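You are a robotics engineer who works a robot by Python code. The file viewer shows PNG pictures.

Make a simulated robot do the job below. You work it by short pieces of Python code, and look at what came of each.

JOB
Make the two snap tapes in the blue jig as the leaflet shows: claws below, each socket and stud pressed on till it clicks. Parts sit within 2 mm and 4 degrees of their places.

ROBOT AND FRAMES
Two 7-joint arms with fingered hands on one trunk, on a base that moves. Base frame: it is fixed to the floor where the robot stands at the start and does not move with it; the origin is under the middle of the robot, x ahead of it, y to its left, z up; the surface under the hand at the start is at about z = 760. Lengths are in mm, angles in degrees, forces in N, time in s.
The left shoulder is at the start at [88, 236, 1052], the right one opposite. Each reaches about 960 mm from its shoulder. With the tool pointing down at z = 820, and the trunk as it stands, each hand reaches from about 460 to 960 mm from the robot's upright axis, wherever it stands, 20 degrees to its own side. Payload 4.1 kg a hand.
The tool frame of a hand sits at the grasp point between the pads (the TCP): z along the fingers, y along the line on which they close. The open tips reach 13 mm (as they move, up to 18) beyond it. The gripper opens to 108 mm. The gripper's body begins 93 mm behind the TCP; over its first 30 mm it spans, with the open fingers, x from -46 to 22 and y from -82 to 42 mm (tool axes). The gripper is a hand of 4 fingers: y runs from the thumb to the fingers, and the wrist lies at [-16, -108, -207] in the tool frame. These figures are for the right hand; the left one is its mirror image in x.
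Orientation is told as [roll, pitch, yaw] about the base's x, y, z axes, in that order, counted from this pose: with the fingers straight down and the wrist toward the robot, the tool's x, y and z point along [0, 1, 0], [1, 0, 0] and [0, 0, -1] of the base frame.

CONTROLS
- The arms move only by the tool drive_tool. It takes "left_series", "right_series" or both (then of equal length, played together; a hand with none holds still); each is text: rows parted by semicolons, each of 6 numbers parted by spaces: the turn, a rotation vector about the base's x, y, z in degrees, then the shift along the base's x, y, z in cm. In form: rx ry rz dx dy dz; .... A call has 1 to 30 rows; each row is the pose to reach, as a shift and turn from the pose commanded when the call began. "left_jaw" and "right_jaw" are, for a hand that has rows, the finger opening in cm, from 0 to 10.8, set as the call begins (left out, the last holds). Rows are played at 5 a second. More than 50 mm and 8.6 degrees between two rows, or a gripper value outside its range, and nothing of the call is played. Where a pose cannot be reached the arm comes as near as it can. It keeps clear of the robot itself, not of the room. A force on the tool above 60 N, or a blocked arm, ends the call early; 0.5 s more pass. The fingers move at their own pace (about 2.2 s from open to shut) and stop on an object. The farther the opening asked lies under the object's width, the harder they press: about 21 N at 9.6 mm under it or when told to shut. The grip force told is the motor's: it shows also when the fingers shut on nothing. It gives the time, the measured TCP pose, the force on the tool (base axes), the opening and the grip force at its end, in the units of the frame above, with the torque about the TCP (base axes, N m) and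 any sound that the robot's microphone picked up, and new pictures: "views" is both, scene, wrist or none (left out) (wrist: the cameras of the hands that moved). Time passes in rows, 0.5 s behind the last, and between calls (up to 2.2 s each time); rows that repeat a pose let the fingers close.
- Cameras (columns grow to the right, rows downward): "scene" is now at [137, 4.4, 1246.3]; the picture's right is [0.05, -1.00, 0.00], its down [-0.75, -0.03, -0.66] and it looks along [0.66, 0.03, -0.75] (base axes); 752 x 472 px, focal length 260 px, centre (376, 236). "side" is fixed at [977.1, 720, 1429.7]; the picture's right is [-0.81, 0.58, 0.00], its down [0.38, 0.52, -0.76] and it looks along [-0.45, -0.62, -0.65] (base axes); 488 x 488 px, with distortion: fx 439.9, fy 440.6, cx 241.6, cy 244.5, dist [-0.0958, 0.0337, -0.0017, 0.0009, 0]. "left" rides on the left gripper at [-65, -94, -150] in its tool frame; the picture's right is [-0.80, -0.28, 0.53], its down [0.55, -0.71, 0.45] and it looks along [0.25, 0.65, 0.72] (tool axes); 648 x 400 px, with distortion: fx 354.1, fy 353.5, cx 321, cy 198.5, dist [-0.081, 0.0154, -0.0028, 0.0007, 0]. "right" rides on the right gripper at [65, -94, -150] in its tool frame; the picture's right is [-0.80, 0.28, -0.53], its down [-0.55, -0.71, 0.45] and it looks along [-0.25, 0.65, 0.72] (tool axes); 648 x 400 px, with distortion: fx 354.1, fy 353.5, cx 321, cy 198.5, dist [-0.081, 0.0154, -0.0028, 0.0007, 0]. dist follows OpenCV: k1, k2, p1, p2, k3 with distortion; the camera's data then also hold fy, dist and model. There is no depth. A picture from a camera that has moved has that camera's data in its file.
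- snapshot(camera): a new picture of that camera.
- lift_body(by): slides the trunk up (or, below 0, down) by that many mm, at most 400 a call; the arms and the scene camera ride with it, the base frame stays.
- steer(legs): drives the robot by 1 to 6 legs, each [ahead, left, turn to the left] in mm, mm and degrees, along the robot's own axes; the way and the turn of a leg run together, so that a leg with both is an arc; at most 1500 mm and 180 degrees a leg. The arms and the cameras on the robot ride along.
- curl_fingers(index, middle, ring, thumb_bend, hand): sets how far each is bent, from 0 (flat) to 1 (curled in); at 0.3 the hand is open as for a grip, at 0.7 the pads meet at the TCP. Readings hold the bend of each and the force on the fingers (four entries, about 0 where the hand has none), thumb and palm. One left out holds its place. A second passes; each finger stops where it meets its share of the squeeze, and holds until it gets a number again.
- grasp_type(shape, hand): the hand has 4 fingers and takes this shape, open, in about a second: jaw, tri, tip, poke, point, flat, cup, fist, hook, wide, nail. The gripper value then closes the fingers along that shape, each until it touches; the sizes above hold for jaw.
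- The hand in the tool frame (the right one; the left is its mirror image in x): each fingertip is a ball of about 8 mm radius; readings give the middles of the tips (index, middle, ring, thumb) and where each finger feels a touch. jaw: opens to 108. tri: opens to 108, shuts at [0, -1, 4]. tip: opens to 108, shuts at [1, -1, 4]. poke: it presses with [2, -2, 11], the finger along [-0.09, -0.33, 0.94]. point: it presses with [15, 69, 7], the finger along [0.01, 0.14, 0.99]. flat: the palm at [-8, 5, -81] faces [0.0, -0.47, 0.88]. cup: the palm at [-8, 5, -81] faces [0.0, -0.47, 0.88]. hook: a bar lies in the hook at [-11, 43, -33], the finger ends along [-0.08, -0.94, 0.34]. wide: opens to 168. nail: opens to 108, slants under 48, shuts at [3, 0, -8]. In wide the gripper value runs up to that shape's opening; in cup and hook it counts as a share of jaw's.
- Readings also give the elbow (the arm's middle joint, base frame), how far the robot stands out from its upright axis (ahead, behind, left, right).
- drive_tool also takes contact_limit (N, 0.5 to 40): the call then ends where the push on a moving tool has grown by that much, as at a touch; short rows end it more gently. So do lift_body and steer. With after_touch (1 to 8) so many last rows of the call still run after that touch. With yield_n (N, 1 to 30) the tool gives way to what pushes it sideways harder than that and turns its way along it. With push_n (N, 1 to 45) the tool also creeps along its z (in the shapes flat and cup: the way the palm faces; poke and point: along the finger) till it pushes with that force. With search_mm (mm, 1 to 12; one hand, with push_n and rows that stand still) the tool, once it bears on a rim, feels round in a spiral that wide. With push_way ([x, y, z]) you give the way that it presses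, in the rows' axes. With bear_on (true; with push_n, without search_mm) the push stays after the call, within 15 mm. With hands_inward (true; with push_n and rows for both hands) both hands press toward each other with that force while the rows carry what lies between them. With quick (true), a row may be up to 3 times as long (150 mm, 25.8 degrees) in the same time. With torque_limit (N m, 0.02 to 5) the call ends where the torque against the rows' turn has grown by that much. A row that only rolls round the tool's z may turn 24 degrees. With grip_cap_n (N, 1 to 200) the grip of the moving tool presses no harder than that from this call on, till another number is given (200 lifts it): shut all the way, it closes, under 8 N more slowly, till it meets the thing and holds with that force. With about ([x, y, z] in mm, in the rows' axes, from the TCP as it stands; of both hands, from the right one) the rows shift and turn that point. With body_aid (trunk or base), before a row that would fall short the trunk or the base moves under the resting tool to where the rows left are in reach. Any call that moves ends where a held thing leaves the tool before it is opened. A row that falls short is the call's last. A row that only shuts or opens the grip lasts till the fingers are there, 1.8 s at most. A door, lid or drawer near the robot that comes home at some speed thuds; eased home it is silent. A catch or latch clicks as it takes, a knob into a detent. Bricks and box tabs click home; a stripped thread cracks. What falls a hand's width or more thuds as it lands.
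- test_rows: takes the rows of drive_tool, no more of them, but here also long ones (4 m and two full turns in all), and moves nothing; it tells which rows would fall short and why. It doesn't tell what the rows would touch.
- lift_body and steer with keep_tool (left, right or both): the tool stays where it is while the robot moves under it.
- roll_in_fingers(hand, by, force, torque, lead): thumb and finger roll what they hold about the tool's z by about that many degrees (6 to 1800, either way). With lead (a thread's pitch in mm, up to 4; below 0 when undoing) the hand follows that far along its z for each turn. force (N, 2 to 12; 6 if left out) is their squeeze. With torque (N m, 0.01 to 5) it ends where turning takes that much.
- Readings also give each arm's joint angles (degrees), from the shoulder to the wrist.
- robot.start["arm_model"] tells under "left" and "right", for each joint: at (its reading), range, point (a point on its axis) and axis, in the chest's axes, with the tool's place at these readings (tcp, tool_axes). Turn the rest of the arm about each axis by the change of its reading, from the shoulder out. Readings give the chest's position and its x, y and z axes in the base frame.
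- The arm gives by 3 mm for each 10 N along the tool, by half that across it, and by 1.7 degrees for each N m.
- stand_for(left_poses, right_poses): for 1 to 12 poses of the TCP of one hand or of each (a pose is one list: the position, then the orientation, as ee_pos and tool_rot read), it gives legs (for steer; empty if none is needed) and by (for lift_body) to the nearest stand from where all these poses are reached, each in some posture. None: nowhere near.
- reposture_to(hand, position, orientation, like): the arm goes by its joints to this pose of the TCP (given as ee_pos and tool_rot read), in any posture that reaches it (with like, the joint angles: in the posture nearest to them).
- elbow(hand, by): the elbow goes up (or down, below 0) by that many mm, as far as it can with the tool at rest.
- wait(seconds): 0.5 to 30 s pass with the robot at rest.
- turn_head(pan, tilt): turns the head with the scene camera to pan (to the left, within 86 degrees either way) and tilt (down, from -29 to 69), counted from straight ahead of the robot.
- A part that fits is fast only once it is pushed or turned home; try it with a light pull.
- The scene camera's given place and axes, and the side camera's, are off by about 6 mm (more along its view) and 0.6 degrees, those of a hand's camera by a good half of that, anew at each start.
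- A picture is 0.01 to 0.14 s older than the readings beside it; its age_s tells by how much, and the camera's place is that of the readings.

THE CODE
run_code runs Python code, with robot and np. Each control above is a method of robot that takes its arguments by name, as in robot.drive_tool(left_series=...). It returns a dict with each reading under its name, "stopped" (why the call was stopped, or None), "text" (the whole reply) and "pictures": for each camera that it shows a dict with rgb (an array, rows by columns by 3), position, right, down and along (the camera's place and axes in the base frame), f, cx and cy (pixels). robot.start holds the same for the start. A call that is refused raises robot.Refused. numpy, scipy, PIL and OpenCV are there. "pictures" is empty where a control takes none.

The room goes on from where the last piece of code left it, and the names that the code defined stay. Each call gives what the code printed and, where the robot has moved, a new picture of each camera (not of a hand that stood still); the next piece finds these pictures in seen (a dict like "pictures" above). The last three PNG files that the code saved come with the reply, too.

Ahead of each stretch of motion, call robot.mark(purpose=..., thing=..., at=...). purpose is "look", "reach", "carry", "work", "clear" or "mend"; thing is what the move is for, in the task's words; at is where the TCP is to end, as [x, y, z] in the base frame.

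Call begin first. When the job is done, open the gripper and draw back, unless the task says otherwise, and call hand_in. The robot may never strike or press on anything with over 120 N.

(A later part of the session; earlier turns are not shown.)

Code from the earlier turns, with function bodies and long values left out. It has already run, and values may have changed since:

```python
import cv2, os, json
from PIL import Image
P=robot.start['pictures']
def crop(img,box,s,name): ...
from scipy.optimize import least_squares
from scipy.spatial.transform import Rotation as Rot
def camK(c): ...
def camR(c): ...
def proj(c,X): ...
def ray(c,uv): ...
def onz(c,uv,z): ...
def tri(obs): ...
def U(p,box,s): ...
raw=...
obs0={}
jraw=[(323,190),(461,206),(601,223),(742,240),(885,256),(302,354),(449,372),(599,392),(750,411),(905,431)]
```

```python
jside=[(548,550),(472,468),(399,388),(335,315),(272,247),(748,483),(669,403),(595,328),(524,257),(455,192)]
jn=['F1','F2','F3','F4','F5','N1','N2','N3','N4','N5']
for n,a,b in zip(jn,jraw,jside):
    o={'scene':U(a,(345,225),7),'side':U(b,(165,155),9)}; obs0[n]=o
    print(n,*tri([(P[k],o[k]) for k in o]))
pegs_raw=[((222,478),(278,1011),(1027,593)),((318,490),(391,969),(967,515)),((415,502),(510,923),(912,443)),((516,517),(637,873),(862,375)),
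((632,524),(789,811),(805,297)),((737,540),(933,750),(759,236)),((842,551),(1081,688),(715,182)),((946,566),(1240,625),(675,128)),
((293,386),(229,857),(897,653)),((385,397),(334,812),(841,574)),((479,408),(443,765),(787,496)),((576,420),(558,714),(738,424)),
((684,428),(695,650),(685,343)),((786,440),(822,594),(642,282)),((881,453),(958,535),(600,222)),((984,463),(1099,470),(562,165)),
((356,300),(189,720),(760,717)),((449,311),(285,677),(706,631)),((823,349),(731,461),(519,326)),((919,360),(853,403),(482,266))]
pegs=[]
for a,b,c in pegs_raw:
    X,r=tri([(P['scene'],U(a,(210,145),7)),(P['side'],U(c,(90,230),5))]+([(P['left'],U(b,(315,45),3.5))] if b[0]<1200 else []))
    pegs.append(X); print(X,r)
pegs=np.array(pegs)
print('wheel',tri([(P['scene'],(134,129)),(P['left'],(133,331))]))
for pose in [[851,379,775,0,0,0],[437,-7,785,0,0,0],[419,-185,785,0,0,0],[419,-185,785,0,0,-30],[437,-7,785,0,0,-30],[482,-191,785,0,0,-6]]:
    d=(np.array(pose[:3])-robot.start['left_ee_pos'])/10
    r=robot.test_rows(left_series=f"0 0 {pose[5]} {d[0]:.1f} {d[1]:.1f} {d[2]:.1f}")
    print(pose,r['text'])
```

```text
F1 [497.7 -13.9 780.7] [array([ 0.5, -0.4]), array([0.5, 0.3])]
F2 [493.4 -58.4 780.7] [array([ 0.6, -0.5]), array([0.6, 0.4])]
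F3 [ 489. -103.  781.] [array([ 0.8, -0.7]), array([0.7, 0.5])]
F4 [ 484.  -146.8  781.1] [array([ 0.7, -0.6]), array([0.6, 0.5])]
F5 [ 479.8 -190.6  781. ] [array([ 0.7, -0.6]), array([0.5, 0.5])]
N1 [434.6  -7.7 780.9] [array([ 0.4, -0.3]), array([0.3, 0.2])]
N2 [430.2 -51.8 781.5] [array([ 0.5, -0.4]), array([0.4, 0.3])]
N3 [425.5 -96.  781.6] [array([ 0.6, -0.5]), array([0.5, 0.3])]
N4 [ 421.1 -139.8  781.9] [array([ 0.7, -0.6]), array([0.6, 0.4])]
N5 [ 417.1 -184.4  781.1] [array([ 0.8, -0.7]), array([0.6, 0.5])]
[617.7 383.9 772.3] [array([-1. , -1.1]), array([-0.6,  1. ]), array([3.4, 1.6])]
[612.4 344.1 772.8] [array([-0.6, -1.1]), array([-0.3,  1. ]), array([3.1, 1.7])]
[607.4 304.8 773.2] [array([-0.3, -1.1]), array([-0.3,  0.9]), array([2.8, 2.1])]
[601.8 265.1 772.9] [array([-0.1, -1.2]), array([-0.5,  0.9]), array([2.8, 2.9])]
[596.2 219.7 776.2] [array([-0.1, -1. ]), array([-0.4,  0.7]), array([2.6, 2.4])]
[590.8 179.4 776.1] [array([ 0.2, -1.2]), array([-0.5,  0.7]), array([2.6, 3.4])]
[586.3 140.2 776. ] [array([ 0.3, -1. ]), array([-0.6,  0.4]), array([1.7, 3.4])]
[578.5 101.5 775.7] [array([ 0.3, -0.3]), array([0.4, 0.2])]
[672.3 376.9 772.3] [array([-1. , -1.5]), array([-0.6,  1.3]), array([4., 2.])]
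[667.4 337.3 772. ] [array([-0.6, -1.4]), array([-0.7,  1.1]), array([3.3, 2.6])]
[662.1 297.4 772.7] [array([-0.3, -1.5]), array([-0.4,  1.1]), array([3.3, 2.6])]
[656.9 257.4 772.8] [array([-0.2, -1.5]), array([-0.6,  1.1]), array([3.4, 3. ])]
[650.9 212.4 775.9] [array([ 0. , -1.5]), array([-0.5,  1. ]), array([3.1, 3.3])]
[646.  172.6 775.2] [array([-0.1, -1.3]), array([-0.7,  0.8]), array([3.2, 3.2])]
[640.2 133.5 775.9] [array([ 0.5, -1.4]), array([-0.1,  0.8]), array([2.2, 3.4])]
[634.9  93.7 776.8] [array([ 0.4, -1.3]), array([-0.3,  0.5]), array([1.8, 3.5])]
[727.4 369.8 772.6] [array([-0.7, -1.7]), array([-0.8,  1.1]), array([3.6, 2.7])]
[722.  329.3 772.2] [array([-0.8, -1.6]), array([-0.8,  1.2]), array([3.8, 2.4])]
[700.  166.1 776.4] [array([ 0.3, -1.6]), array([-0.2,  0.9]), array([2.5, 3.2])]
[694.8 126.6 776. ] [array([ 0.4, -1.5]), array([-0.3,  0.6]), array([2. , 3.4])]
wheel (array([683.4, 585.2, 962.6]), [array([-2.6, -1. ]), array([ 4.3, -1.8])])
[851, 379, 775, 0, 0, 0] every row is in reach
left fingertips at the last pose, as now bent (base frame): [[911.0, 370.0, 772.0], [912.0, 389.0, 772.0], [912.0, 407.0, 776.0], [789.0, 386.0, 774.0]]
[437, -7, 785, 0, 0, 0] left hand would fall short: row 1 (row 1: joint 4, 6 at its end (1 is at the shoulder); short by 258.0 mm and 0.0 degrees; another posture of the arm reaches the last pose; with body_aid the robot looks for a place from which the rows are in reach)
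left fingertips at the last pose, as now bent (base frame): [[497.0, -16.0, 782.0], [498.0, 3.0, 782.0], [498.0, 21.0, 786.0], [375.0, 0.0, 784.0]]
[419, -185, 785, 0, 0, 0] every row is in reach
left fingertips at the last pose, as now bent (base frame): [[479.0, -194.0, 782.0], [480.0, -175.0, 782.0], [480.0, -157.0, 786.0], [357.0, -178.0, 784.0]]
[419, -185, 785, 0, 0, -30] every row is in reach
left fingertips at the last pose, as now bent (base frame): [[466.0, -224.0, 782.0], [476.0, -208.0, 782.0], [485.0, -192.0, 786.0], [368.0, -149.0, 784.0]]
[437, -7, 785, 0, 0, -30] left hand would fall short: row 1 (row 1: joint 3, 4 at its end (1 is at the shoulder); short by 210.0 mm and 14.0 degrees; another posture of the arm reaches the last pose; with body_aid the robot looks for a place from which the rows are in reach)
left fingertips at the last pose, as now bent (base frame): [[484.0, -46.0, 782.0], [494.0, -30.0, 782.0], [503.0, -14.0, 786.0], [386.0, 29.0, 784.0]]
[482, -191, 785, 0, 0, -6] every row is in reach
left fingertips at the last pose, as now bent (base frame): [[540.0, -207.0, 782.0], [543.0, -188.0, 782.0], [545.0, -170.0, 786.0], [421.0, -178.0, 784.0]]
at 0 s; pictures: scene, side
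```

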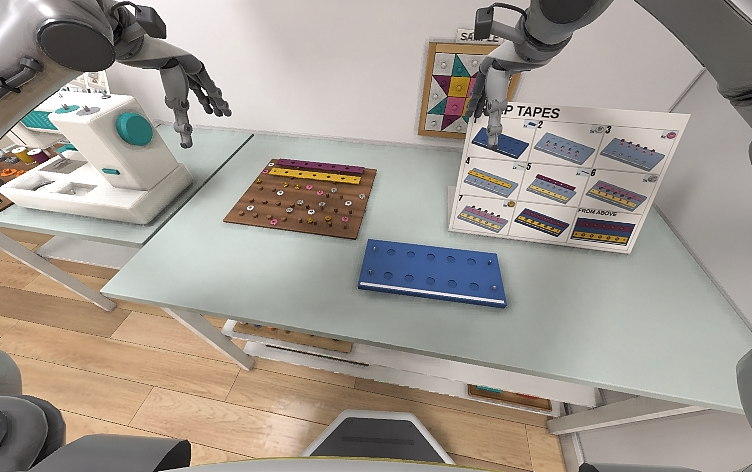

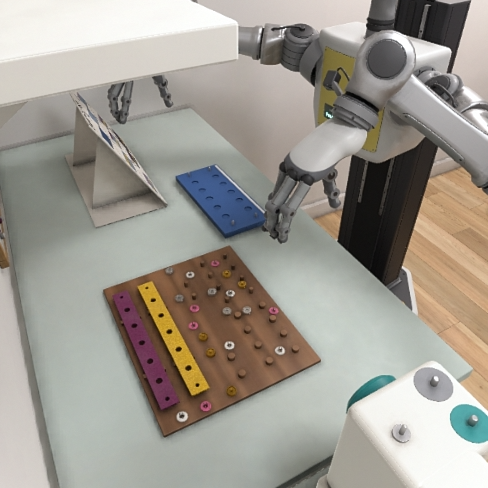

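```python
AM=robot.start['arm_model']['left']
R0=np.array([[0,1,0],[1,0,0],[0,0,-1.]]).T
def toolR(rpy): return Rot.from_euler('xyz',rpy,degrees=True).as_matrix()@R0
def fk(q,m=AM):
    R=np.eye(3);t=np.zeros(3);pts=[]
    for i in range(7):
        a=np.array(m['axis'][i]);a=a/np.linalg.norm(a);p=np.array(m['point'][i])
        pts.append(R@p+t)
        Ri=Rot.from_rotvec(a*np.radians(q[i]-m['at'][i])).as_matrix()
        t=t+R@(p-Ri@p);R=R@Ri
    return R@np.array(m['tcp'])+t,R@np.array(m['tool_axes']).T,np.array(pts)
lo=np.array([r[0] for r in AM['range']]);hi=np.array([r[1] for r in AM['range']])
def ik(p,yaw,chest,q0=None):
    q0=np.array(AM['at']) if q0 is None else q0
    Rt=toolR([0,0,yaw]);pt=np.array(p)-chest
    def f(q):
        x,R,_=fk(q)
        return np.r_[x-pt,300*Rot.from_matrix(R@Rt.T).as_rotvec(),1.0*((q-(lo+hi)/2)/((hi-lo)/2))**3]
    s=least_squares(f,np.clip(q0,lo+.1,hi-.1),bounds=(lo,hi),max_nfev=60)
    return s.x,np.linalg.norm(s.fun[:6]),fk(s.x)[2]+chest
ch=np.array([3,.4,1043.2])
for dch in ([0,0,0],[0,0,80],[-50,0,0],[0,-100,0]):
  for yaw in (0,-30):
    print('chest',dch,'yaw',yaw)
    for p in ([851,379,775],[641,370,775],[600,100,775],[435,-7,785],[435,-7,830],[417,-185,785]):
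        q,e,pts=ik(p,yaw,ch+dch); print('  ',p,q,round(e,1),'elbow',pts[3])
```

```text
chest [0, 0, 0] yaw 0
   [851, 379, 775] [ 62.2  46.7 -52.1  61.6  57.6 -57.1  27.6] 0.0 elbow [402.7 438.1 968.2]
   [641, 370, 775] [ 34.6  68.6 -39.1 115.6  45.9 -68.   52.7] 0.0 elbow [246.1 569.8 946.3]
   [600, 100, 775] [ 66.7  49.9 -77.5 125.2  36.9 -84.   93.1] 0.0 elbow [402.8 446.  989.4]
   [435, -7, 785] [  94.2   33.2 -103.8  143.9   44.   -92.2  136.9] 0.0 elbow [ 466.3  298.8 1109.3]
   [435, -7, 830] [  73.6   30.4  -76.4  144.    45.9 -115.   117.9] 5.4 elbow [456.3 319.3 982. ]
   [417, -185, 785] [107.3   7.2 -99.  121.   60.7 -85.8 141.9] 0.0 elbow [ 445.5  106.6 1144.6]
chest [0, 0, 0] yaw -30
   [851, 379, 775] [ 66.   42.1 -42.1  44.1  79.8 -60.8 -24.3] 0.0 elbow [423.8 407.5 981.8]
   [641, 370, 775] [ 41.   75.6 -46.  110.1  72.4 -50.2  14.4] 0.0 elbow [244.  582.6 998.3]
   [600, 100, 775] [ 56.1  52.4 -63.7 123.8  43.5 -68.5  54.6] 0.0 elbow [368.4 475.8 948.7]
   [435, -7, 785] [ 55.4  34.9 -71.2 144.   29.5 -97.4  76.4] 0.0 elbow [400.7 381.  885.7]
   [435, -7, 830] [  46.1   21.3  -52.5  144.    30.5 -115.    60.9] 3.7 elbow [375.  314.6 811.2]
   [417, -185, 785] [ 93.7  15.3 -95.4 125.2  42.  -79.4 109.7] 0.0 elbow [ 471.4  183.9 1075.3]
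chest [0, 0, 80] yaw 0
   [851, 379, 775] [ 56.2  39.6 -45.8  53.9  50.9 -52.4  23. ] 0.0 elbow [400.8 410.1 996.1]
   [641, 370, 775] [ 30.1  64.3 -43.8 110.4  37.4 -61.   53.8] 0.0 elbow [238.4 559.5 988.2]
   [600, 100, 775] [ 58.9  46.2 -80.8 119.2  26.9 -79.7  93.1] 0.0 elbow [ 389.9  439.8 1013.7]
   [435, -7, 785] [  75.6   30.  -103.3  137.2   29.3  -98.8  128.9] 0.0 elbow [ 456.5  317.  1060.5]
   [435, -7, 830] [  85.2   31.6 -103.1  141.4   37.5  -96.5  133.4] 0.0 elbow [ 467.   307.5 1127.1]
   [417, -185, 785] [  92.6    3.3 -102.8  115.6   48.7  -91.1  139.5] 0.0 elbow [ 454.8  113.3 1120.3]
chest [0, 0, 80] yaw -30
   [851, 379, 775] [ 65.2  35.  -41.   29.9  81.5 -55.  -35.3] 0.0 elbow [ 435.4  368.1 1038.1]
   [641, 370, 775] [ 34.9  69.8 -47.2 105.6  65.1 -45.5  13.1] 0.0 elbow [ 242.8  572.2 1029.2]
   [600, 100, 775] [ 45.9  46.8 -62.8 118.   34.1 -65.7  50.3] 0.0 elbow [344.1 463.2 959.9]
   [435, -7, 785] [ 56.9  38.  -87.9 137.6  18.2 -84.4  83.5] 0.0 elbow [397.4 397.2 974.3]
   [435, -7, 830] [ 66.6  40.2 -89.3 142.   25.2 -84.5  89.5] 0.0 elbow [ 424.   393.5 1035.9]
   [417, -185, 785] [ 78.2  11.9 -97.4 119.2  29.7 -82.8 103.3] 0.0 elbow [ 459.9  194.6 1044.5]
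chest [-50, 0, 0] yaw 0
   [851, 379, 775] [ 74.7  35.  -63.4  29.9  74.8 -48.8  10.6] 0.0 elbow [ 403.4  346.2 1006.2]
   [641, 370, 775] [ 40.1  62.9 -40.2 105.6  47.1 -68.1  47.2] 0.0 elbow [233.1 545.1 935.4]
   [600, 100, 775] [ 72.9  49.3 -82.7 116.2  40.6 -75.5  91.6] 0.0 elbow [ 366.7  432.1 1020.2]
   [435, -7, 785] [ 90.4  36.3 -99.8 137.   43.4 -89.1 126.9] 0.0 elbow [ 412.4  325.1 1091.9]
   [435, -7, 830] [ 98.3  38.7 -98.8 139.1  50.8 -86.1 127.6] 0.0 elbow [ 404.3  323.8 1148.6]
   [417, -185, 785] [103.6  10.  -98.6 115.4  58.3 -84.2 133.8] 0.0 elbow [ 406.1  130.8 1128. ]
chest [-50, 0, 0] yaw -30
   [851, 379, 775] [ 75.9  34.3 -51.   20.9  90.6 -55.5 -36.8] 26.0 elbow [ 406.7  340.7 1018.8]
   [641, 370, 775] [ 48.5  70.5 -50.6  99.7  75.9 -50.7   9.2] 0.0 elbow [234.4 560.6 995.8]
   [600, 100, 775] [ 57.9  49.1 -62.  114.2  47.2 -66.   48.2] 0.0 elbow [333.3 456.7 947.6]
   [435, -7, 785] [ 75.1  44.1 -87.7 137.5  34.5 -76.1  87.6] 0.0 elbow [ 383.9  399.8 1017.6]
   [435, -7, 830] [ 82.2  46.5 -86.3 139.7  41.9 -75.3  89.1] 0.0 elbow [ 386.6  399.8 1067.1]
   [417, -185, 785] [ 90.3  17.7 -92.8 119.2  42.2 -76.  101. ] 0.0 elbow [ 423.6  205.7 1058.7]
chest [0, -100, 0] yaw 0
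   [851, 379, 775] [ 62.2  46.  -41.9  45.9  62.4 -56.4   7.2] 0.0 elbow [404.8 336.2 971.3]
   [641, 370, 775] [ 27.   73.1 -29.4 107.6  54.5 -61.1  38.5] 0.0 elbow [206.8 489.3 956.5]
   [600, 100, 775] [ 56.1  62.1 -68.2 128.2  36.7 -77.9  82.5] 0.0 elbow [335.7 420.1 982.1]
   [435, -7, 785] [  42.7   35.8  -61.7  144.    22.1 -115.    86. ] 33.9 elbow [347.3 306.9 827.5]
   [435, -7, 830] [  56.    39.4  -60.9  144.    40.  -115.    95.1] 50.4 elbow [398.4 306.8 907. ]
   [417, -185, 785] [ 101.6   20.1 -102.3  136.5   52.6  -90.2  143.6] 0.0 elbow [ 467.3   99.8 1134.3]
chest [0, -100, 0] yaw -30
   [851, 379, 775] [ 72.3  41.9 -43.7  20.9  90.6 -61.4 -45.9] 16.4 elbow [ 436.6  294.3 1018.7]
   [641, 370, 775] [ 28.7  72.  -24.   98.9  80.9 -59.6  -6.7] 0.0 elbow [215.8 486.1 957.1]
   [600, 100, 775] [ 46.   62.8 -52.9 125.1  50.  -63.5  42.4] 0.0 elbow [303.6 436.4 950.6]
   [435, -7, 785] [  20.6   13.   -32.   144.    17.1 -115.    24. ] 22.1 elbow [236.7 198.5 701.3]
   [435, -7, 830] [  33.6   23.9  -33.   144.    35.  -115.    40.7] 41.0 elbow [315.6 254.1 766.4]
   [417, -185, 785] [ 87.   29.4 -96.9 138.8  35.  -82.  106.9] 0.0 elbow [ 470.6  187.9 1057.7]
at 0 s; pictures: none, as the robot has not moved
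```

```python
X0={k:tri([(P[n],o[n]) for n in o])[0] for k,o in obs0.items()}
order=[a+str(i) for a in 'WPSG' for i in range(1,6)]
def clear(k,yaw,others,pos,pegs):
    c=pos[k][:2];u=np.array([np.cos(np.radians(yaw)),np.sin(np.radians(yaw))])
    obs=[(p[:2],6 if p[1]>240 else 4.7) for p in pegs]+[(pos[o][:2],9) for o in others]
    if k[0] in 'WP':
        for t in 'YV':
            a,b=pos[t+'0'][:2],pos[t+'6'][:2]
            obs+=[(a+(b-a)*s,14) for s in np.linspace(0,1,40)]
    m=1e9
    for s in (1,-1):
        for r in (14,19,24):
            f=c+s*r*u
            m=min(m,min(np.linalg.norm(f-p)-rr-8.5 for p,rr in obs))
    return m
yaws=list(range(-80,41,10));print('  ',np.array(yaws,float))
for k in order:
    oth=[o for o in order if o!=k and 'WPSG'.index(o[0])>='WPSG'.index(k[0])]
    print(k,np.array([clear(k,y,oth,X0,pegs) for y in yaws]))
for dch in ([0,100,0],[0,100,60],[-20,120,40]):
  for yaw in (0,-30,-60):
    print('chest',dch,'yaw',yaw)
    for p in ([851,379,775],[641,370,775],[662,175,775],[435,-7,785],[435,-7,830],[417,-185,785]):
        q,e,pts=ik(p,yaw,ch+dch); print('  ',p,q,round(e,1),'elbow',pts[3])
```

```text
[-80. -70. -60. -50. -40. -30. -20. -10.   0.  10.  20.  30.  40.]
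W1 [-9.8 -8.5 -5.6 -2.   2.1  3.3  0.8 -0.3  0.4  2.5  5.7  9.5  8.8]
W2 [ 1.9  5.2  7.8  7.7  3.6  0.1 -2.7 -3.9 -3.1 -0.7  2.7 -0.9 -5.1]
W3 [  6.6   3.3  -0.9  -5.   -8.8 -10.7  -8.3  -4.4  -4.6  -6.8  -6.3  -3.5   0.3]
W4 [ -4.3  -7.   -6.8  -3.8  -3.8  -2.8  -0.3  -3.3  -6.1  -7.1  -7.1 -10.  -10.5]
W5 [11.8  8.7  6.6  5.7  6.4  7.7 10.1  7.4  4.4  2.5  0.9 -2.9 -5.5]
P1 [-5.3 -1.6  2.4  6.6 10.2 12.7 10.5  8.9  8.6  9.6  8.9  5.1  0.9]
P2 [-6.4 -3.7 -0.1  4.   4.7  2.8  1.5  1.1  1.1  2.   3.7  5.8  4.7]
P3 [-0.2 -0.4  1.   3.8  7.3 11.3 15.5 14.8 12.4  9.4  5.8  1.6 -2.5]
P4 [ -7.8 -11.8 -11.9  -8.   -3.8   0.2   3.5   4.7   2.3  -1.   -4.3  -8.2 -12.2]
P5 [ 2.8  4.8  2.7 -1.5 -5.5 -8.7 -8.5 -5.2 -4.9 -5.7 -3.7 -0.3  3.7]
S1 [ -7.  -10.9 -13.2  -9.6  -5.7  -2.5  -0.7   2.1   5.6   8.3   4.4   0.2  -3.7]
S2 [  9.2   6.9   3.8   0.6  -1.5  -4.1  -7.4 -11.1 -12.6  -9.2  -5.7  -2.4   0.9]
S3 [  2.    1.5   2.9   2.5   0.1  -2.3  -4.7  -7.1  -9.3 -11.   -9.5  -7.2  -4.8]
S4 [10.6  7.2  3.  -1.1 -4.8 -7.2 -6.4 -3.2  0.7  4.9  6.7  4.5  3.8]
S5 [21.6 22.4 24.2 27.  30.5 34.4 36.1 36.6 38.2 40.7 43.9 41.7 37.5]
G1 [21.3 23.7 24.9 22.5 20.1 17.1 13.1  9.   5.1  1.7 -0.5 -1.   0.4]
G2 [ 1.4  3.   0.3 -0.8  0.1  2.5  6.   9.9 14.1 17.9 15.4 11.3  7.2]
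G3 [ 1.4  5.   9.  13.1 16.8 19.5 21.9 23.2 20.9 18.4 15.4 11.3  7.2]
G4 [-11.2  -7.7  -3.5   0.7   4.1   7.2   6.8   4.7   2.4   0.1  -2.4  -4.8  -7.2]
G5 [  1.7  -1.2  -2.5  -1.4   0.2  -1.5  -1.1  -0.2  -3.7  -7.8 -12.  -10.2  -6. ]
chest [0, 100, 0] yaw 0
   [851, 379, 775] [ 63.9  41.6 -55.4  67.4  50.6 -60.9  40. ] 0.0 elbow [419.2 506.  960.9]
   [641, 370, 775] [ 53.1  67.3 -63.7 120.2  41.2 -68.5  72.2] 0.0 elbow [308.4 644.1 992.3]
   [662, 175, 775] [ 75.   45.5 -83.8 112.5  41.7 -75.3  92.2] 0.0 elbow [ 430.6  507.7 1022.7]
   [435, -7, 785] [ 101.6   18.5 -101.2  131.3   53.7  -88.5  140.3] 0.0 elbow [ 466.7  289.3 1131.7]
   [435, -7, 830] [108.7  21.2 -98.6 133.1  60.5 -85.5 139.8] 0.0 elbow [ 454.2  291.4 1185.1]
   [417, -185, 785] [111.5  -5.4 -96.2 101.9  67.3 -82.1 135.7] 0.0 elbow [ 407.5  126.  1138.3]
chest [0, 100, 0] yaw -30
   [851, 379, 775] [ 66.2  41.3 -51.3  57.9  75.7 -56.6  -6. ] 0.0 elbow [425.9 500.8 975.9]
   [641, 370, 775] [ 45.7  67.2 -50.3 115.8  59.7 -56.7  29.8] 0.0 elbow [288.  652.9 970.5]
   [662, 175, 775] [ 61.8  46.5 -65.7 110.9  47.3 -64.7  50.3] 0.0 elbow [401.  536.2 958.2]
   [435, -7, 785] [ 87.1  27.2 -95.  133.9  36.9 -80.4 104.3] 0.0 elbow [ 472.4  373.6 1054.8]
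   [435, -7, 830] [ 94.9  29.6 -93.3 136.1  44.2 -77.9 106.1] 0.0 elbow [ 469.6  372.5 1112.7]
   [417, -185, 785] [ 99.5   2.2 -93.8 108.4  48.6 -74.6 108.3] 0.0 elbow [ 447.3  191.3 1086.3]
chest [0, 100, 0] yaw -60
   [851, 379, 775] [ 76.9  29.2 -40.   20.9  90.6 -72.1 -61.8] 9.3 elbow [ 464.4  409.9 1019.7]
   [641, 370, 775] [ 50.4  66.7 -49.3 106.1  90.3 -56.1 -16.3] 0.0 elbow [304.3 645.9 986.9]
   [662, 175, 775] [ 61.8  47.  -60.1 104.4  72.2 -57.    7.2] 0.0 elbow [400.6 539.  962.8]
   [435, -7, 785] [ 75.6  32.9 -84.4 132.3  40.9 -65.2  63.5] 0.0 elbow [456.  431.2 995.9]
   [435, -7, 830] [ 83.5  35.3 -83.7 134.3  47.4 -63.2  66.4] 0.0 elbow [ 462.   430.2 1053.5]
   [417, -185, 785] [ 89.3   7.9 -88.3 109.   45.7 -61.   72.6] 0.0 elbow [ 463.4  245.2 1034.9]
chest [0, 100, 60] yaw 0
   [851, 379, 775] [ 59.8  37.9 -54.9  62.8  46.8 -56.2  39.1] 0.0 elbow [414.5 492.3 987.1]
   [641, 370, 775] [ 48.2  64.  -66.2 116.2  34.  -64.5  73.6] 0.0 elbow [ 304.9  637.8 1017.7]
   [662, 175, 775] [ 66.2  41.9 -81.5 108.3  33.9 -74.8  90.1] 0.0 elbow [ 421.   503.1 1021.7]
   [435, -7, 785] [  90.6   15.7 -103.6  127.3   44.3  -92.6  138.2] 0.0 elbow [ 472.5  294.9 1111.5]
   [435, -7, 830] [  99.    17.7 -101.9  130.5   51.4  -89.5  140.1] 0.0 elbow [ 469.5  289.8 1172.6]
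   [417, -185, 785] [100.5  -8.7 -98.9  98.2  58.3 -85.6 134.9] 0.0 elbow [ 416.3  128.5 1125.4]
chest [0, 100, 60] yaw -30
   [851, 379, 775] [ 62.   36.7 -47.8  52.6  72.2 -53.7 -10.3] 0.0 elbow [ 424.   482.3 1000.2]
   [641, 370, 775] [ 42.6  64.8 -55.1 112.5  53.5 -50.9  30.5] 0.0 elbow [ 285.   647.5 1005.6]
   [662, 175, 775] [ 57.3  44.2 -68.7 107.2  41.2 -60.1  50.5] 0.0 elbow [392.  531.1 984.9]
   [435, -7, 785] [ 74.8  24.5 -95.2 129.4  27.5 -83.2  98.5] 0.0 elbow [ 459.6  381.7 1026.9]
   [435, -7, 830] [ 84.2  26.5 -95.3 132.9  34.6 -81.2 103.3] 0.0 elbow [ 471.2  375.  1093.9]
   [417, -185, 785] [ 88.8  -0.7 -96.  104.3  40.  -76.9 105.5] 0.0 elbow [ 445.4  195.5 1071.7]
chest [0, 100, 60] yaw -60
   [851, 379, 775] [ 72.6  27.7 -40.1  20.9  90.6 -67.4 -64.3] 16.4 elbow [ 459.8  408.9 1048.1]
   [641, 370, 775] [ 44.8  62.6 -48.8 103.2  85.4 -53.9 -18.9] 0.0 elbow [ 300.5  637.4 1006.8]
   [662, 175, 775] [ 55.7  43.4 -59.7 101.1  67.  -55.1   4.3] 0.0 elbow [390.  530.1 978.7]
   [435, -7, 785] [ 65.5  30.  -85.1 128.2  33.3 -65.9  58.6] 0.0 elbow [436.1 433.6 985.2]
   [435, -7, 830] [ 72.9  32.1 -84.5 131.4  38.9 -65.6  62.3] 0.0 elbow [ 452.1  431.8 1037.1]
   [417, -185, 785] [ 79.7   5.2 -90.1 105.1  38.2 -61.8  69.3] 0.0 elbow [ 452.6  248.2 1026.9]
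chest [-20, 120, 40] yaw 0
   [851, 379, 775] [ 64.1  34.5 -55.7  56.8  48.7 -56.5  37.3] 0.0 elbow [412.1 484.5 982.9]
   [641, 370, 775] [ 53.8  62.  -68.4 114.3  37.1 -65.8  74.1] 0.0 elbow [ 309.2  642.8 1011.4]
   [662, 175, 775] [ 70.8  39.6 -82.6 104.6  37.9 -73.9  89.9] 0.0 elbow [ 416.3  501.4 1022.7]
   [435, -7, 785] [  94.5   15.1 -101.7  123.6   48.5  -89.3  135.8] 0.0 elbow [ 451.2  302.8 1117.1]
   [435, -7, 830] [102.1  17.4 -99.9 126.3  55.2 -86.5 136.8] 0.0 elbow [ 445.2  300.6 1173.8]
   [417, -185, 785] [103.6  -9.5 -97.4  93.   61.6 -83.  130.8] 0.0 elbow [ 389.7  138.6 1121.7]
chest [-20, 120, 40] yaw -30
   [851, 379, 775] [ 66.9  32.5 -47.7  44.4  73.3 -54.6 -13.2] 0.0 elbow [422.7 468.1 999. ]
   [641, 370, 775] [ 48.3  63.1 -57.8 110.5  55.4 -52.1  31.9] 0.0 elbow [289.8 654.4 998.5]
   [662, 175, 775] [ 63.   42.5 -71.3 103.7  44.7 -59.1  51.5] 0.0 elbow [392.8 531.8 989.8]
   [435, -7, 785] [ 79.7  23.4 -94.  126.1  32.6 -80.1  98.6] 0.0 elbow [ 447.9  384.6 1038.3]
   [435, -7, 830] [ 88.   25.6 -93.3 129.1  39.4 -78.3 101.7] 0.0 elbow [ 453.6  380.9 1098.4]
   [417, -185, 785] [ 92.5  -1.6 -94.4  99.8  44.2 -73.7 103. ] 0.0 elbow [ 422.8  202.5 1074.2]
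chest [-20, 120, 40] yaw -60
   [851, 379, 775] [ 74.8  26.6 -41.5  20.9  90.6 -66.4 -61.8] 26.3 elbow [ 443.9  417.2 1039.2]
   [641, 370, 775] [ 49.4  60.5 -50.5 100.9  85.9 -55.2 -17.3] 0.0 elbow [303.  643.1 995.9]
   [662, 175, 775] [ 60.9  41.5 -61.9  97.1  70.  -54.5   4.5] 0.0 elbow [390.1 530.5 980.1]
   [435, -7, 785] [ 69.9  28.4 -83.7 124.8  38.1 -64.4  58.2] 0.0 elbow [429.1 434.8 989.6]
   [435, -7, 830] [ 77.2  30.6 -83.2 127.5  43.8 -63.7  61.5] 0.0 elbow [ 441.2  433.8 1042. ]
   [417, -185, 785] [ 84.1   4.  -89.  100.6  43.3 -58.8  67.6] 0.0 elbow [ 434.3  251.5 1033.9]
at 0 s; pictures: none, as the robot has not moved
```

```python
LOG=[]
def keep(r,tag=''):
    global last
    if 'left_ee_pos' in r: last=r
    LOG.append((tag,r)); return r
def brief(r):
    print('t',r['t'],'stop',r['stopped'],'pos',r['left_ee_pos'],'rot',r['left_tool_rot'],'F',r['left_ft_force'],'T',r['left_wrist_torque'],'w',r['left_gripper_width'],'g',r['left_finger_force'],'ff',r['left_finger forces'])
    for l in r['text'].split('\n'):
        if not l.startswith(('left_','right_','t:','trunk','robot x','stands','chest','head')): print('   >',l)
robot.mark(purpose='reach',thing='white claw',at=[587,432,1029])
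r=keep(robot.steer(legs=[[0,100,0]]),'steer'); print(r['text'])
r=keep(robot.grasp_type(shape='nail',hand='left'),'nail'); print(r['text'])
```

```text
t: 1.8
left_ee_pos: [586.4, 432.3, 1029.0]
left_tool_rot: [0.0, 0.0, 0.0]
left_ft_force: [0.0, -1.0, 0.5]
left_wrist_torque: [0.01, 0.01, 0.05]
left_gripper_width: 107.6
left_finger_force: 0.1
left_shape: jaw
left_bend: [0.3, 0.3, 0.3, 0.3]
left_finger forces: [0.0, 0.0, 0.0, 0.1, 0.0, 0.1]
left_fingertips: [[-8.9, 61.4, 4.5], [9.9, 61.8, 3.5], [28.1, 61.7, 0.6], [7.3, -61.2, 2.3]]
left_joint angles: [55.7, 73.9, -21.1, 126.0, 73.3, -97.9, 55.8]
left_elbow: [286.2, 666.1, 1049.7]
right_ee_pos: [607.5, -67.0, 1026.3]
right_tool_rot: [0.0, 0.1, 0.0]
right_ft_force: [-0.1, -1.0, 0.2]
right_wrist_torque: [0.01, -0.01, -0.01]
right_gripper_width: 107.8
right_finger_force: 0.0
right_shape: jaw
right_bend: [0.3, 0.3, 0.3, 0.3]
right_finger forces: [0.0, 0.0, 0.0, 0.0, 0.0, 0.1]
right_fingertips: [[9.0, 60.3, 4.4], [-10.2, 61.4, 3.9], [-28.5, 61.8, -0.4], [-7.4, -61.2, 2.5]]
right_joint angles: [80.8, 59.3, -41.1, 103.7, -110.6, 98.6, -125.4]
right_elbow: [389.8, -372.7, 1107.6]
trunk travel left (down, up): [-550.0, 390.0]
robot x, y, heading: [-0.5, 100.2, -0.1]
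stands out: [689.0, 289.0, 646.0, 552.0]
chest position: [4.1, 101.0, 1043.0]
chest axes: [[1.0, 0.0, -0.0041], [0.0, 1.0, -0.0002], [0.0041, 0.0002, 1.0]]
head pan, tilt: [2.6, 48.7]
t: 2.6
left_ee_pos: [586.4, 432.3, 1029.0]
left_tool_rot: [0.0, 0.0, 0.0]
left_ft_force: [0.2, 0.4, 0.2]
left_wrist_torque: [0.02, -0.02, 0.04]
left_gripper_width: 103.8
left_finger_force: 0.0
left_shape: nail
left_bend: [0.31, 0.92, 0.92, 0.31]
left_finger forces: [0.1, 0.1, 0.1, 0.0, 0.0, 0.0]
left_fingertips: [[-1.2, 59.7, 3.6], [9.4, -3.2, -48.8], [27.7, -7.7, -54.2], [7.3, -61.2, 2.3]]
left_joint angles: [55.7, 73.9, -21.1, 126.0, 73.3, -97.9, 55.8]
left_elbow: [286.2, 666.1, 1049.7]
right_ee_pos: [607.4, -67.0, 1026.3]
right_tool_rot: [0.0, 0.1, 0.0]
right_ft_force: [-0.2, 0.2, 0.1]
right_wrist_torque: [-0.01, 0.01, -0.03]
right_gripper_width: 107.8
right_finger_force: 0.1
right_shape: jaw
right_bend: [0.3, 0.3, 0.3, 0.3]
right_finger forces: [0.0, 0.0, 0.0, 0.0, 0.0, 0.0]
right_fingertips: [[9.0, 60.3, 4.4], [-10.2, 61.4, 3.9], [-28.5, 61.8, -0.4], [-7.4, -61.2, 2.5]]
right_joint angles: [80.8, 59.3, -41.1, 103.7, -110.6, 98.6, -125.4]
right_elbow: [389.8, -372.7, 1107.6]
trunk travel left (down, up): [-550.0, 390.0]
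robot x, y, heading: [-0.5, 100.1, -0.1]
stands out: [689.0, 289.0, 646.0, 552.0]
chest position: [4.1, 101.3, 1043.0]
chest axes: [[1.0, -0.0001, -0.004], [0.0001, 1.0, -0.0006], [0.004, 0.0006, 1.0]]
head pan, tilt: [2.6, 48.7]
at 3 s; pictures: scene, right, left, side
```

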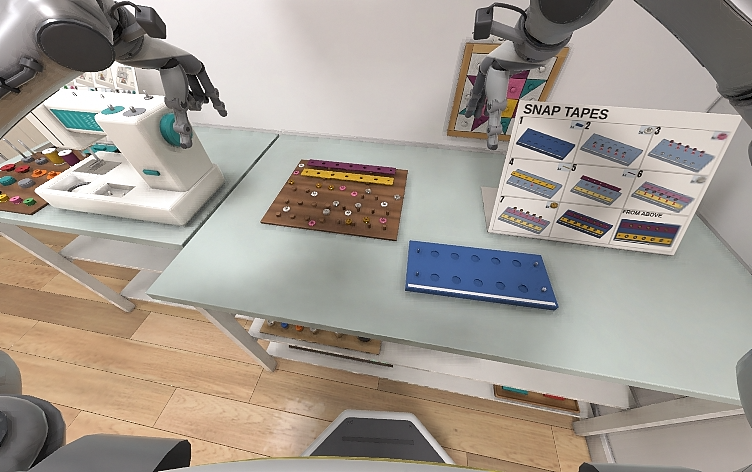

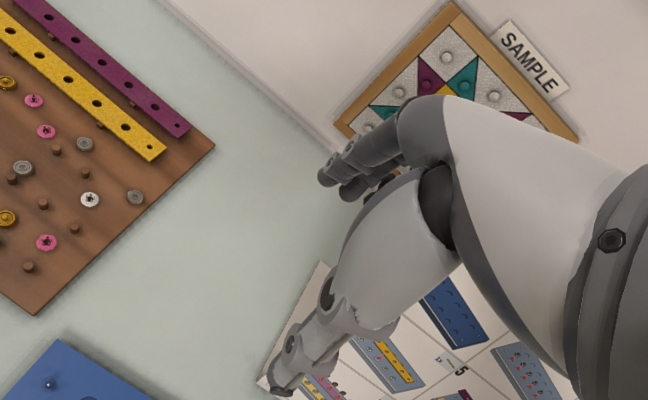

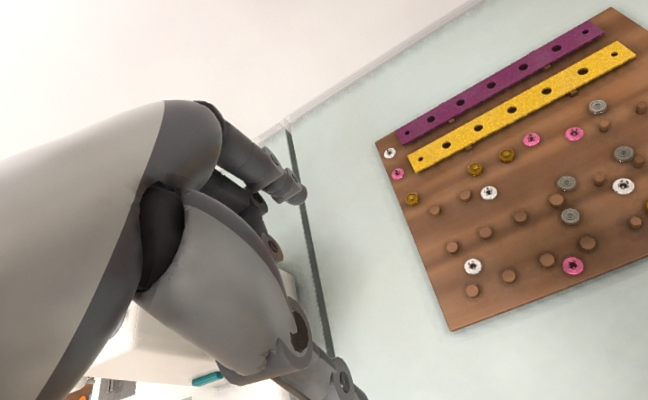

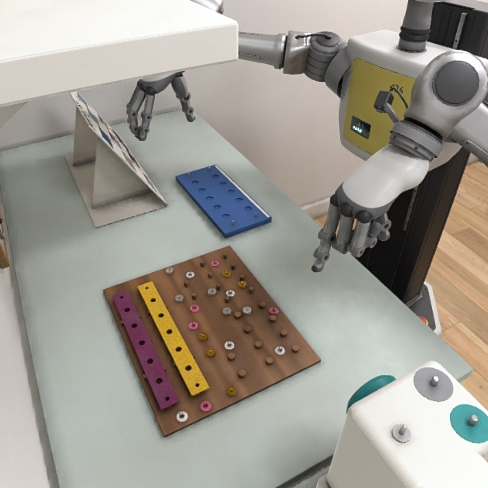

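```python
P1=seen
crop(seen['scene']['rgb'],(480,95,752,262),5,'a.png')
crop(seen['right']['rgb'],(250,255,600,400),4,'b.png')
crop(seen['right']['rgb'],(0,0,230,400),3,'c.png')
```

```text
at 3 s; pictures: a.png, b.png, c.png
```

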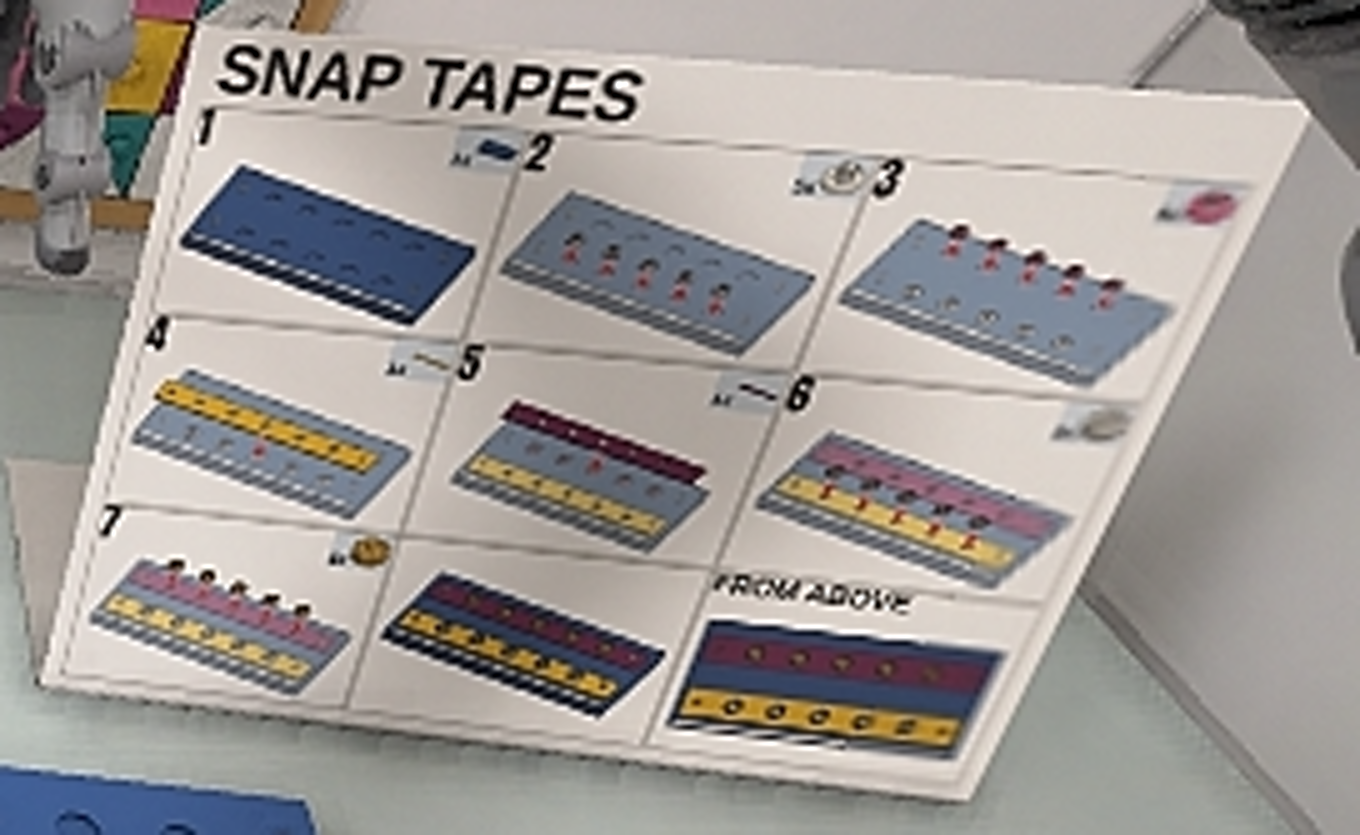

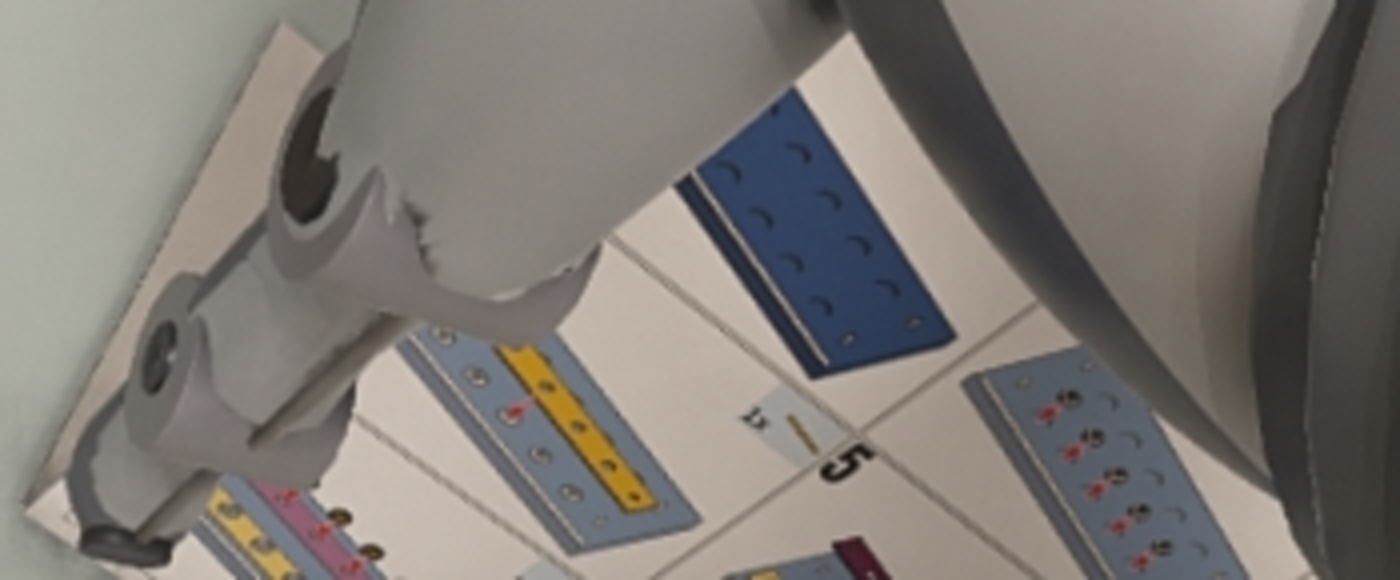

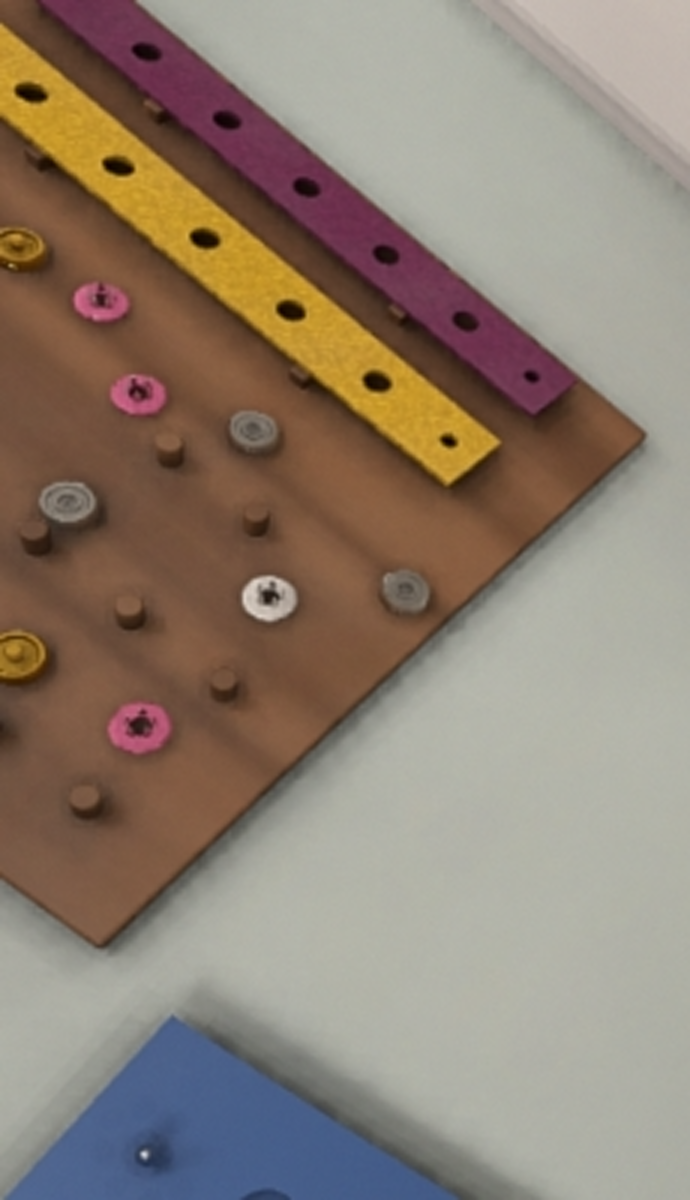

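```python
def pose(r=None):
    r=r or last
    return np.array(r['left_ee_pos'],float),toolR(r['left_tool_rot'])
def mkrows(pts,rpy,step=40,astep=7,minrows=1,ease=True,smooth=2,rot_span=(0,1)):
    p0,Rc=pose()
    pl=np.array([p0]+[np.array(p,float) for p in pts])
    for _ in range(smooth if len(pl)>2 else 0):
        n=[pl[0]]
        for i in range(len(pl)-1):
            a,b=pl[i],pl[i+1];L=np.linalg.norm(b-a)+1e-9;c=min(.25,18/L)
            if i>0:n.append(a+(b-a)*c)
            if i<len(pl)-2:n.append(b+(a-b)*c)
        n.append(pl[-1]);pl=np.array(n)
    s=np.r_[0,np.cumsum(np.linalg.norm(np.diff(pl,axis=0),axis=1))];L=s[-1]
    rv=Rot.from_matrix(toolR(rpy)@Rc.T).as_rotvec(degrees=True) if rpy is not None else np.zeros(3)
    for N in range(minrows,31):
        u=np.arange(0,N+1)/N
        e=(0.35*u+0.65*(u*u*(3-2*u))) if ease else u
        Pp=np.stack([np.interp(e*L,s,pl[:,k]) for k in range(3)],1)
        w=np.clip((e-rot_span[0])/(rot_span[1]-rot_span[0]),0,1)
        if np.linalg.norm(np.diff(Pp,axis=0),axis=1).max()<=step and np.diff(w).max()*np.linalg.norm(rv)<=astep:break
    return [np.r_[rv*w[i],(Pp[i]-p0)/10] for i in range(1,N+1)]
def fmt(rows): return '; '.join(' '.join(f'{v:.3f}' for v in r) for r in rows)
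def go(pts,yaw=None,jaw=None,hold=0,tag='',step=40,minrows=1,ease=True,rot_span=(0,1),views='wrist',test=False,**kw):
    rpy=None if yaw is None else ([0,0,yaw] if np.isscalar(yaw) else yaw)
    rows=mkrows(pts,rpy,step=step,minrows=minrows,ease=ease,rot_span=rot_span)
    rows+= [rows[-1]]*hold
    if test: return robot.test_rows(left_series=fmt(rows))
    if jaw is not None: kw['left_jaw']=jaw/10
    r=keep(robot.drive_tool(left_series=fmt(rows),views=views,**kw),tag); brief(r); return r
LOG.insert(0,('start',robot.start))
robot.mark(purpose='reach',thing='white claw',at=[673,104,790])
print(go([[660,170,890]],-12,test=True)['text'])
r=go([[660,170,890]],-12,jaw=28,step=45,tag='in1')
print(r['left_fingertips'])
```

```text
every row is in reach
left fingertips at the last pose, as now bent (base frame): [[717.0, 156.0, 887.0], [657.0, 179.0, 940.0], [657.0, 198.0, 945.0], [601.0, 189.0, 889.0]]
t 5.6 stop None pos [661.2, 170.6, 891.2] rot [-0.1, -0.1, -12.0] F [-0.3, 0.7, -0.2] T [0.0, 0.01, 0.0] w 28.1 g 0.0 ff [0.1, 0.0, 0.0, 0.1, 0.0, 0.1]
   > left joints allow a turn about the tool's z of: [220.0, -150.0]
[[-1.7, 21.7, -8.1], [8.9, -3.8, -50.3], [27.6, -6.8, -59.2], [0.0, -21.7, -9.6]]
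at 6 s; pictures: scene, left, side
```

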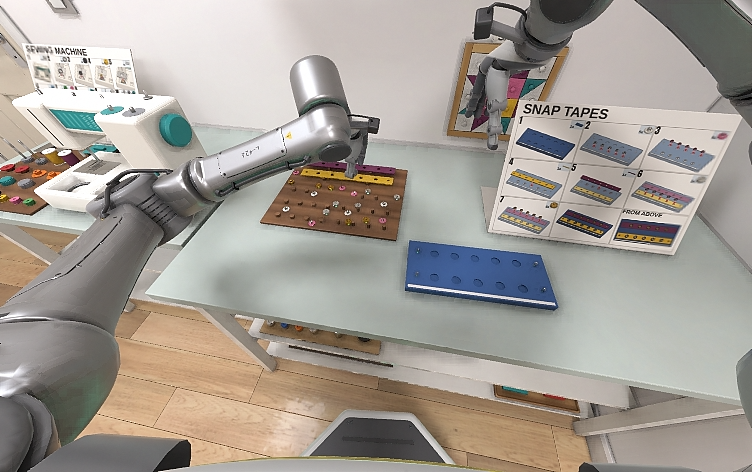

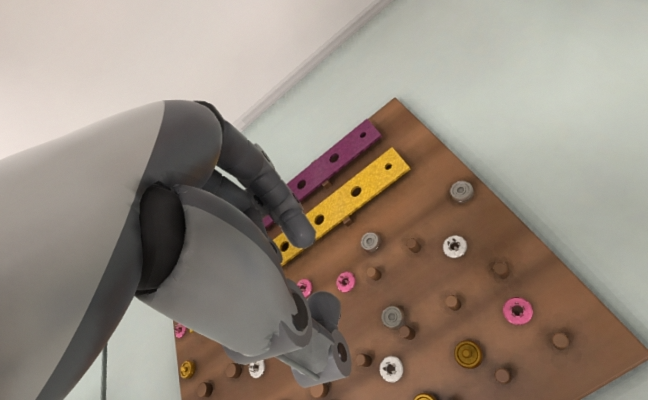

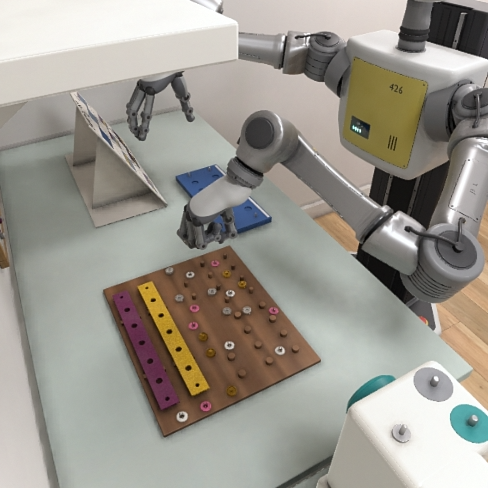

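```python
P2=seen
def ortho(c,cen,z,half=16,res=0.125):
    hx,hy=(half,half) if np.isscalar(half) else half
    gx=cen[0]-(np.arange(int(2*hx/res))+.5)*res+hx; gy=cen[1]-(np.arange(int(2*hy/res))+.5)*res+hy
    GX,GY=np.meshgrid(gx,gy,indexing='ij')
    uv=proj(c,np.c_[GX.ravel(),GY.ravel(),np.full(GX.size,z)]).astype(np.float32)
    im=cv2.remap(c['rgb'],uv[:,0].reshape(GX.shape),uv[:,1].reshape(GX.shape),cv2.INTER_CUBIC)
    return im,GX,GY
def blob(c,X,kind,z=None):
    z=X[2] if z is None else z
    half={'W':16,'P':16,'H':9,'S':15,'G':15}[kind]
    uv=proj(c,X)[0];h,w=c['rgb'].shape[:2]
    if not(6<uv[0]<w-6 and 6<uv[1]<h-6):return None
    im,GX,GY=ortho(c,X,z,half,0.2);f=im.astype(float)
    R_,G_,B_=f[...,0],f[...,1],f[...,2]
    if kind in 'WP': sc=B_
    elif kind=='S': sc=B_-0.8*R_
    elif kind=='G': sc=(G_-B_)/(R_+30)*200
    else: sc=-R_
    n=sc.shape[0];rr=np.hypot(GX-X[0],GY-X[1])
    bg=np.median(sc[rr>half*0.85]);fg=np.percentile(sc,90 if kind!='H' else 97)
    m=(sc>(bg+fg)/2).astype(np.uint8)
    cs,_=cv2.findContours(m,cv2.RETR_EXTERNAL,cv2.CHAIN_APPROX_NONE)
    cs=[k for k in cs if cv2.contourArea(k)>150]
    if not cs:return None
    k=min(cs,key=lambda k:np.linalg.norm(k[:,0].mean(0)-n/2))
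    hull=cv2.convexHull(k);M=cv2.moments(hull);cx,cy=M['m10']/M['m00'],M['m01']/M['m00']
    e=cv2.fitEllipse(k)
    p=np.array([GX[0,0]-cy*0.2,GY[0,0]-cx*0.2,z])
    touch=k.min()<=0 or k.max()>=n-1
    return dict(p=p,uv=proj(c,p)[0],d=2*np.sqrt(M['m00']/np.pi)*0.2,ax=np.array(e[1])*0.2,sol=cv2.contourArea(k)/M['m00'],touch=touch,con=fg-bg)
VIEWS={'l0':('left',P['left']),'l1':('left',P1['left']),'l2':('left',P2['left']),'r0':('right',P['right']),'r1':('right',P1['right']),
 's0':('scene',P['scene']),'s1':('scene',P1['scene']),'d0':('side',P['side'])}
OBS={}
def detect(vn,c,pos,names,verbose=True):
    for k in names:
        kind=k[0] if k[0] in 'WPSG' else 'H'
        b=blob(c,pos[k],kind)
        if b is None:continue
        b=blob(c,b['p'],kind)
        if b is None:continue
        dn={'W':18,'P':18,'S':18,'G':18}.get(kind, 6 if k[1] in '06' else 10)
        ok=abs(b['d']-dn)<2.2 and b['sol']>.93 and not b['touch'] and b['ax'].max()/b['ax'].min()<1.35 and np.linalg.norm(b['p']-pos[k])<9 and b['con']>35
        if ok: OBS[(vn,k)]=b['uv']
        if verbose and ok: print(vn,k,b['p']-pos[k],round(b['d'],1),b['ax'])
feat=[k for k in X0 if k[0] in 'WPYV']
for vn,(cn,c) in VIEWS.items(): detect(vn,c,X0,feat,verbose=vn in('l1','l2','r1'))
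print({vn:sum(1 for k in OBS if k[0]==vn) for vn in VIEWS})
crop(P2['left']['rgb'],(260,140,580,400),4,'a.png')
```

```text
l1 W2 [ 6.5 -1.7  0. ] 18.5 [18.1 18.7]
l1 W3 [ 5.3 -0.6  0. ] 18.3 [17.9 18.3]
l1 W4 [ 5.2 -3.1  0. ] 18.3 [17.9 18.3]
l1 P3 [ 6.2 -3.8  0. ] 18.6 [18.1 18.7]
l1 P4 [ 4.4 -1.6  0. ] 17.9 [17.5 18.1]
l1 Y0 [ 8.3 -1.4  0. ] 6.4 [6.1 6.6]
l1 Y1 [ 8.1 -1.6  0. ] 10.3 [ 9.6 10.9]
l1 Y2 [ 7.9 -2.6  0. ] 10.2 [ 9.4 10.9]
l1 Y3 [ 7.8 -3.4  0. ] 10.3 [ 9.8 10.6]
l2 W4 [2.3 3.8 0. ] 18.1 [18. 18.]
l2 W5 [3.  1.7 0. ] 18.3 [18.  18.4]
l2 P3 [3.5 3.7 0. ] 18.3 [17.7 18.5]
l2 P5 [1.5 2.  0. ] 17.8 [17.5 17.8]
l2 Y3 [5.4 4.6 0. ] 10.0 [ 9.5 10.3]
l2 Y4 [5.8 3.2 0. ] 10.7 [10.5 10.8]
l2 Y5 [5.5 2.2 0. ] 10.6 [10. 11.]
l2 Y6 [5.1 1.4 0. ] 6.5 [6.3 6.6]
l2 V4 [7.5 3.1 0. ] 11.1 [11.  11.1]
l2 V5 [7.8 2.  0. ] 11.1 [10.8 11.2]
l2 V6 [7.8 1.4 0. ] 6.7 [6.6 6.7]
{'l0': 22, 'l1': 9, 'l2': 11, 'r0': 0, 'r1': 0, 's0': 9, 's1': 6, 'd0': 21}
at 6 s; pictures: a.png
```

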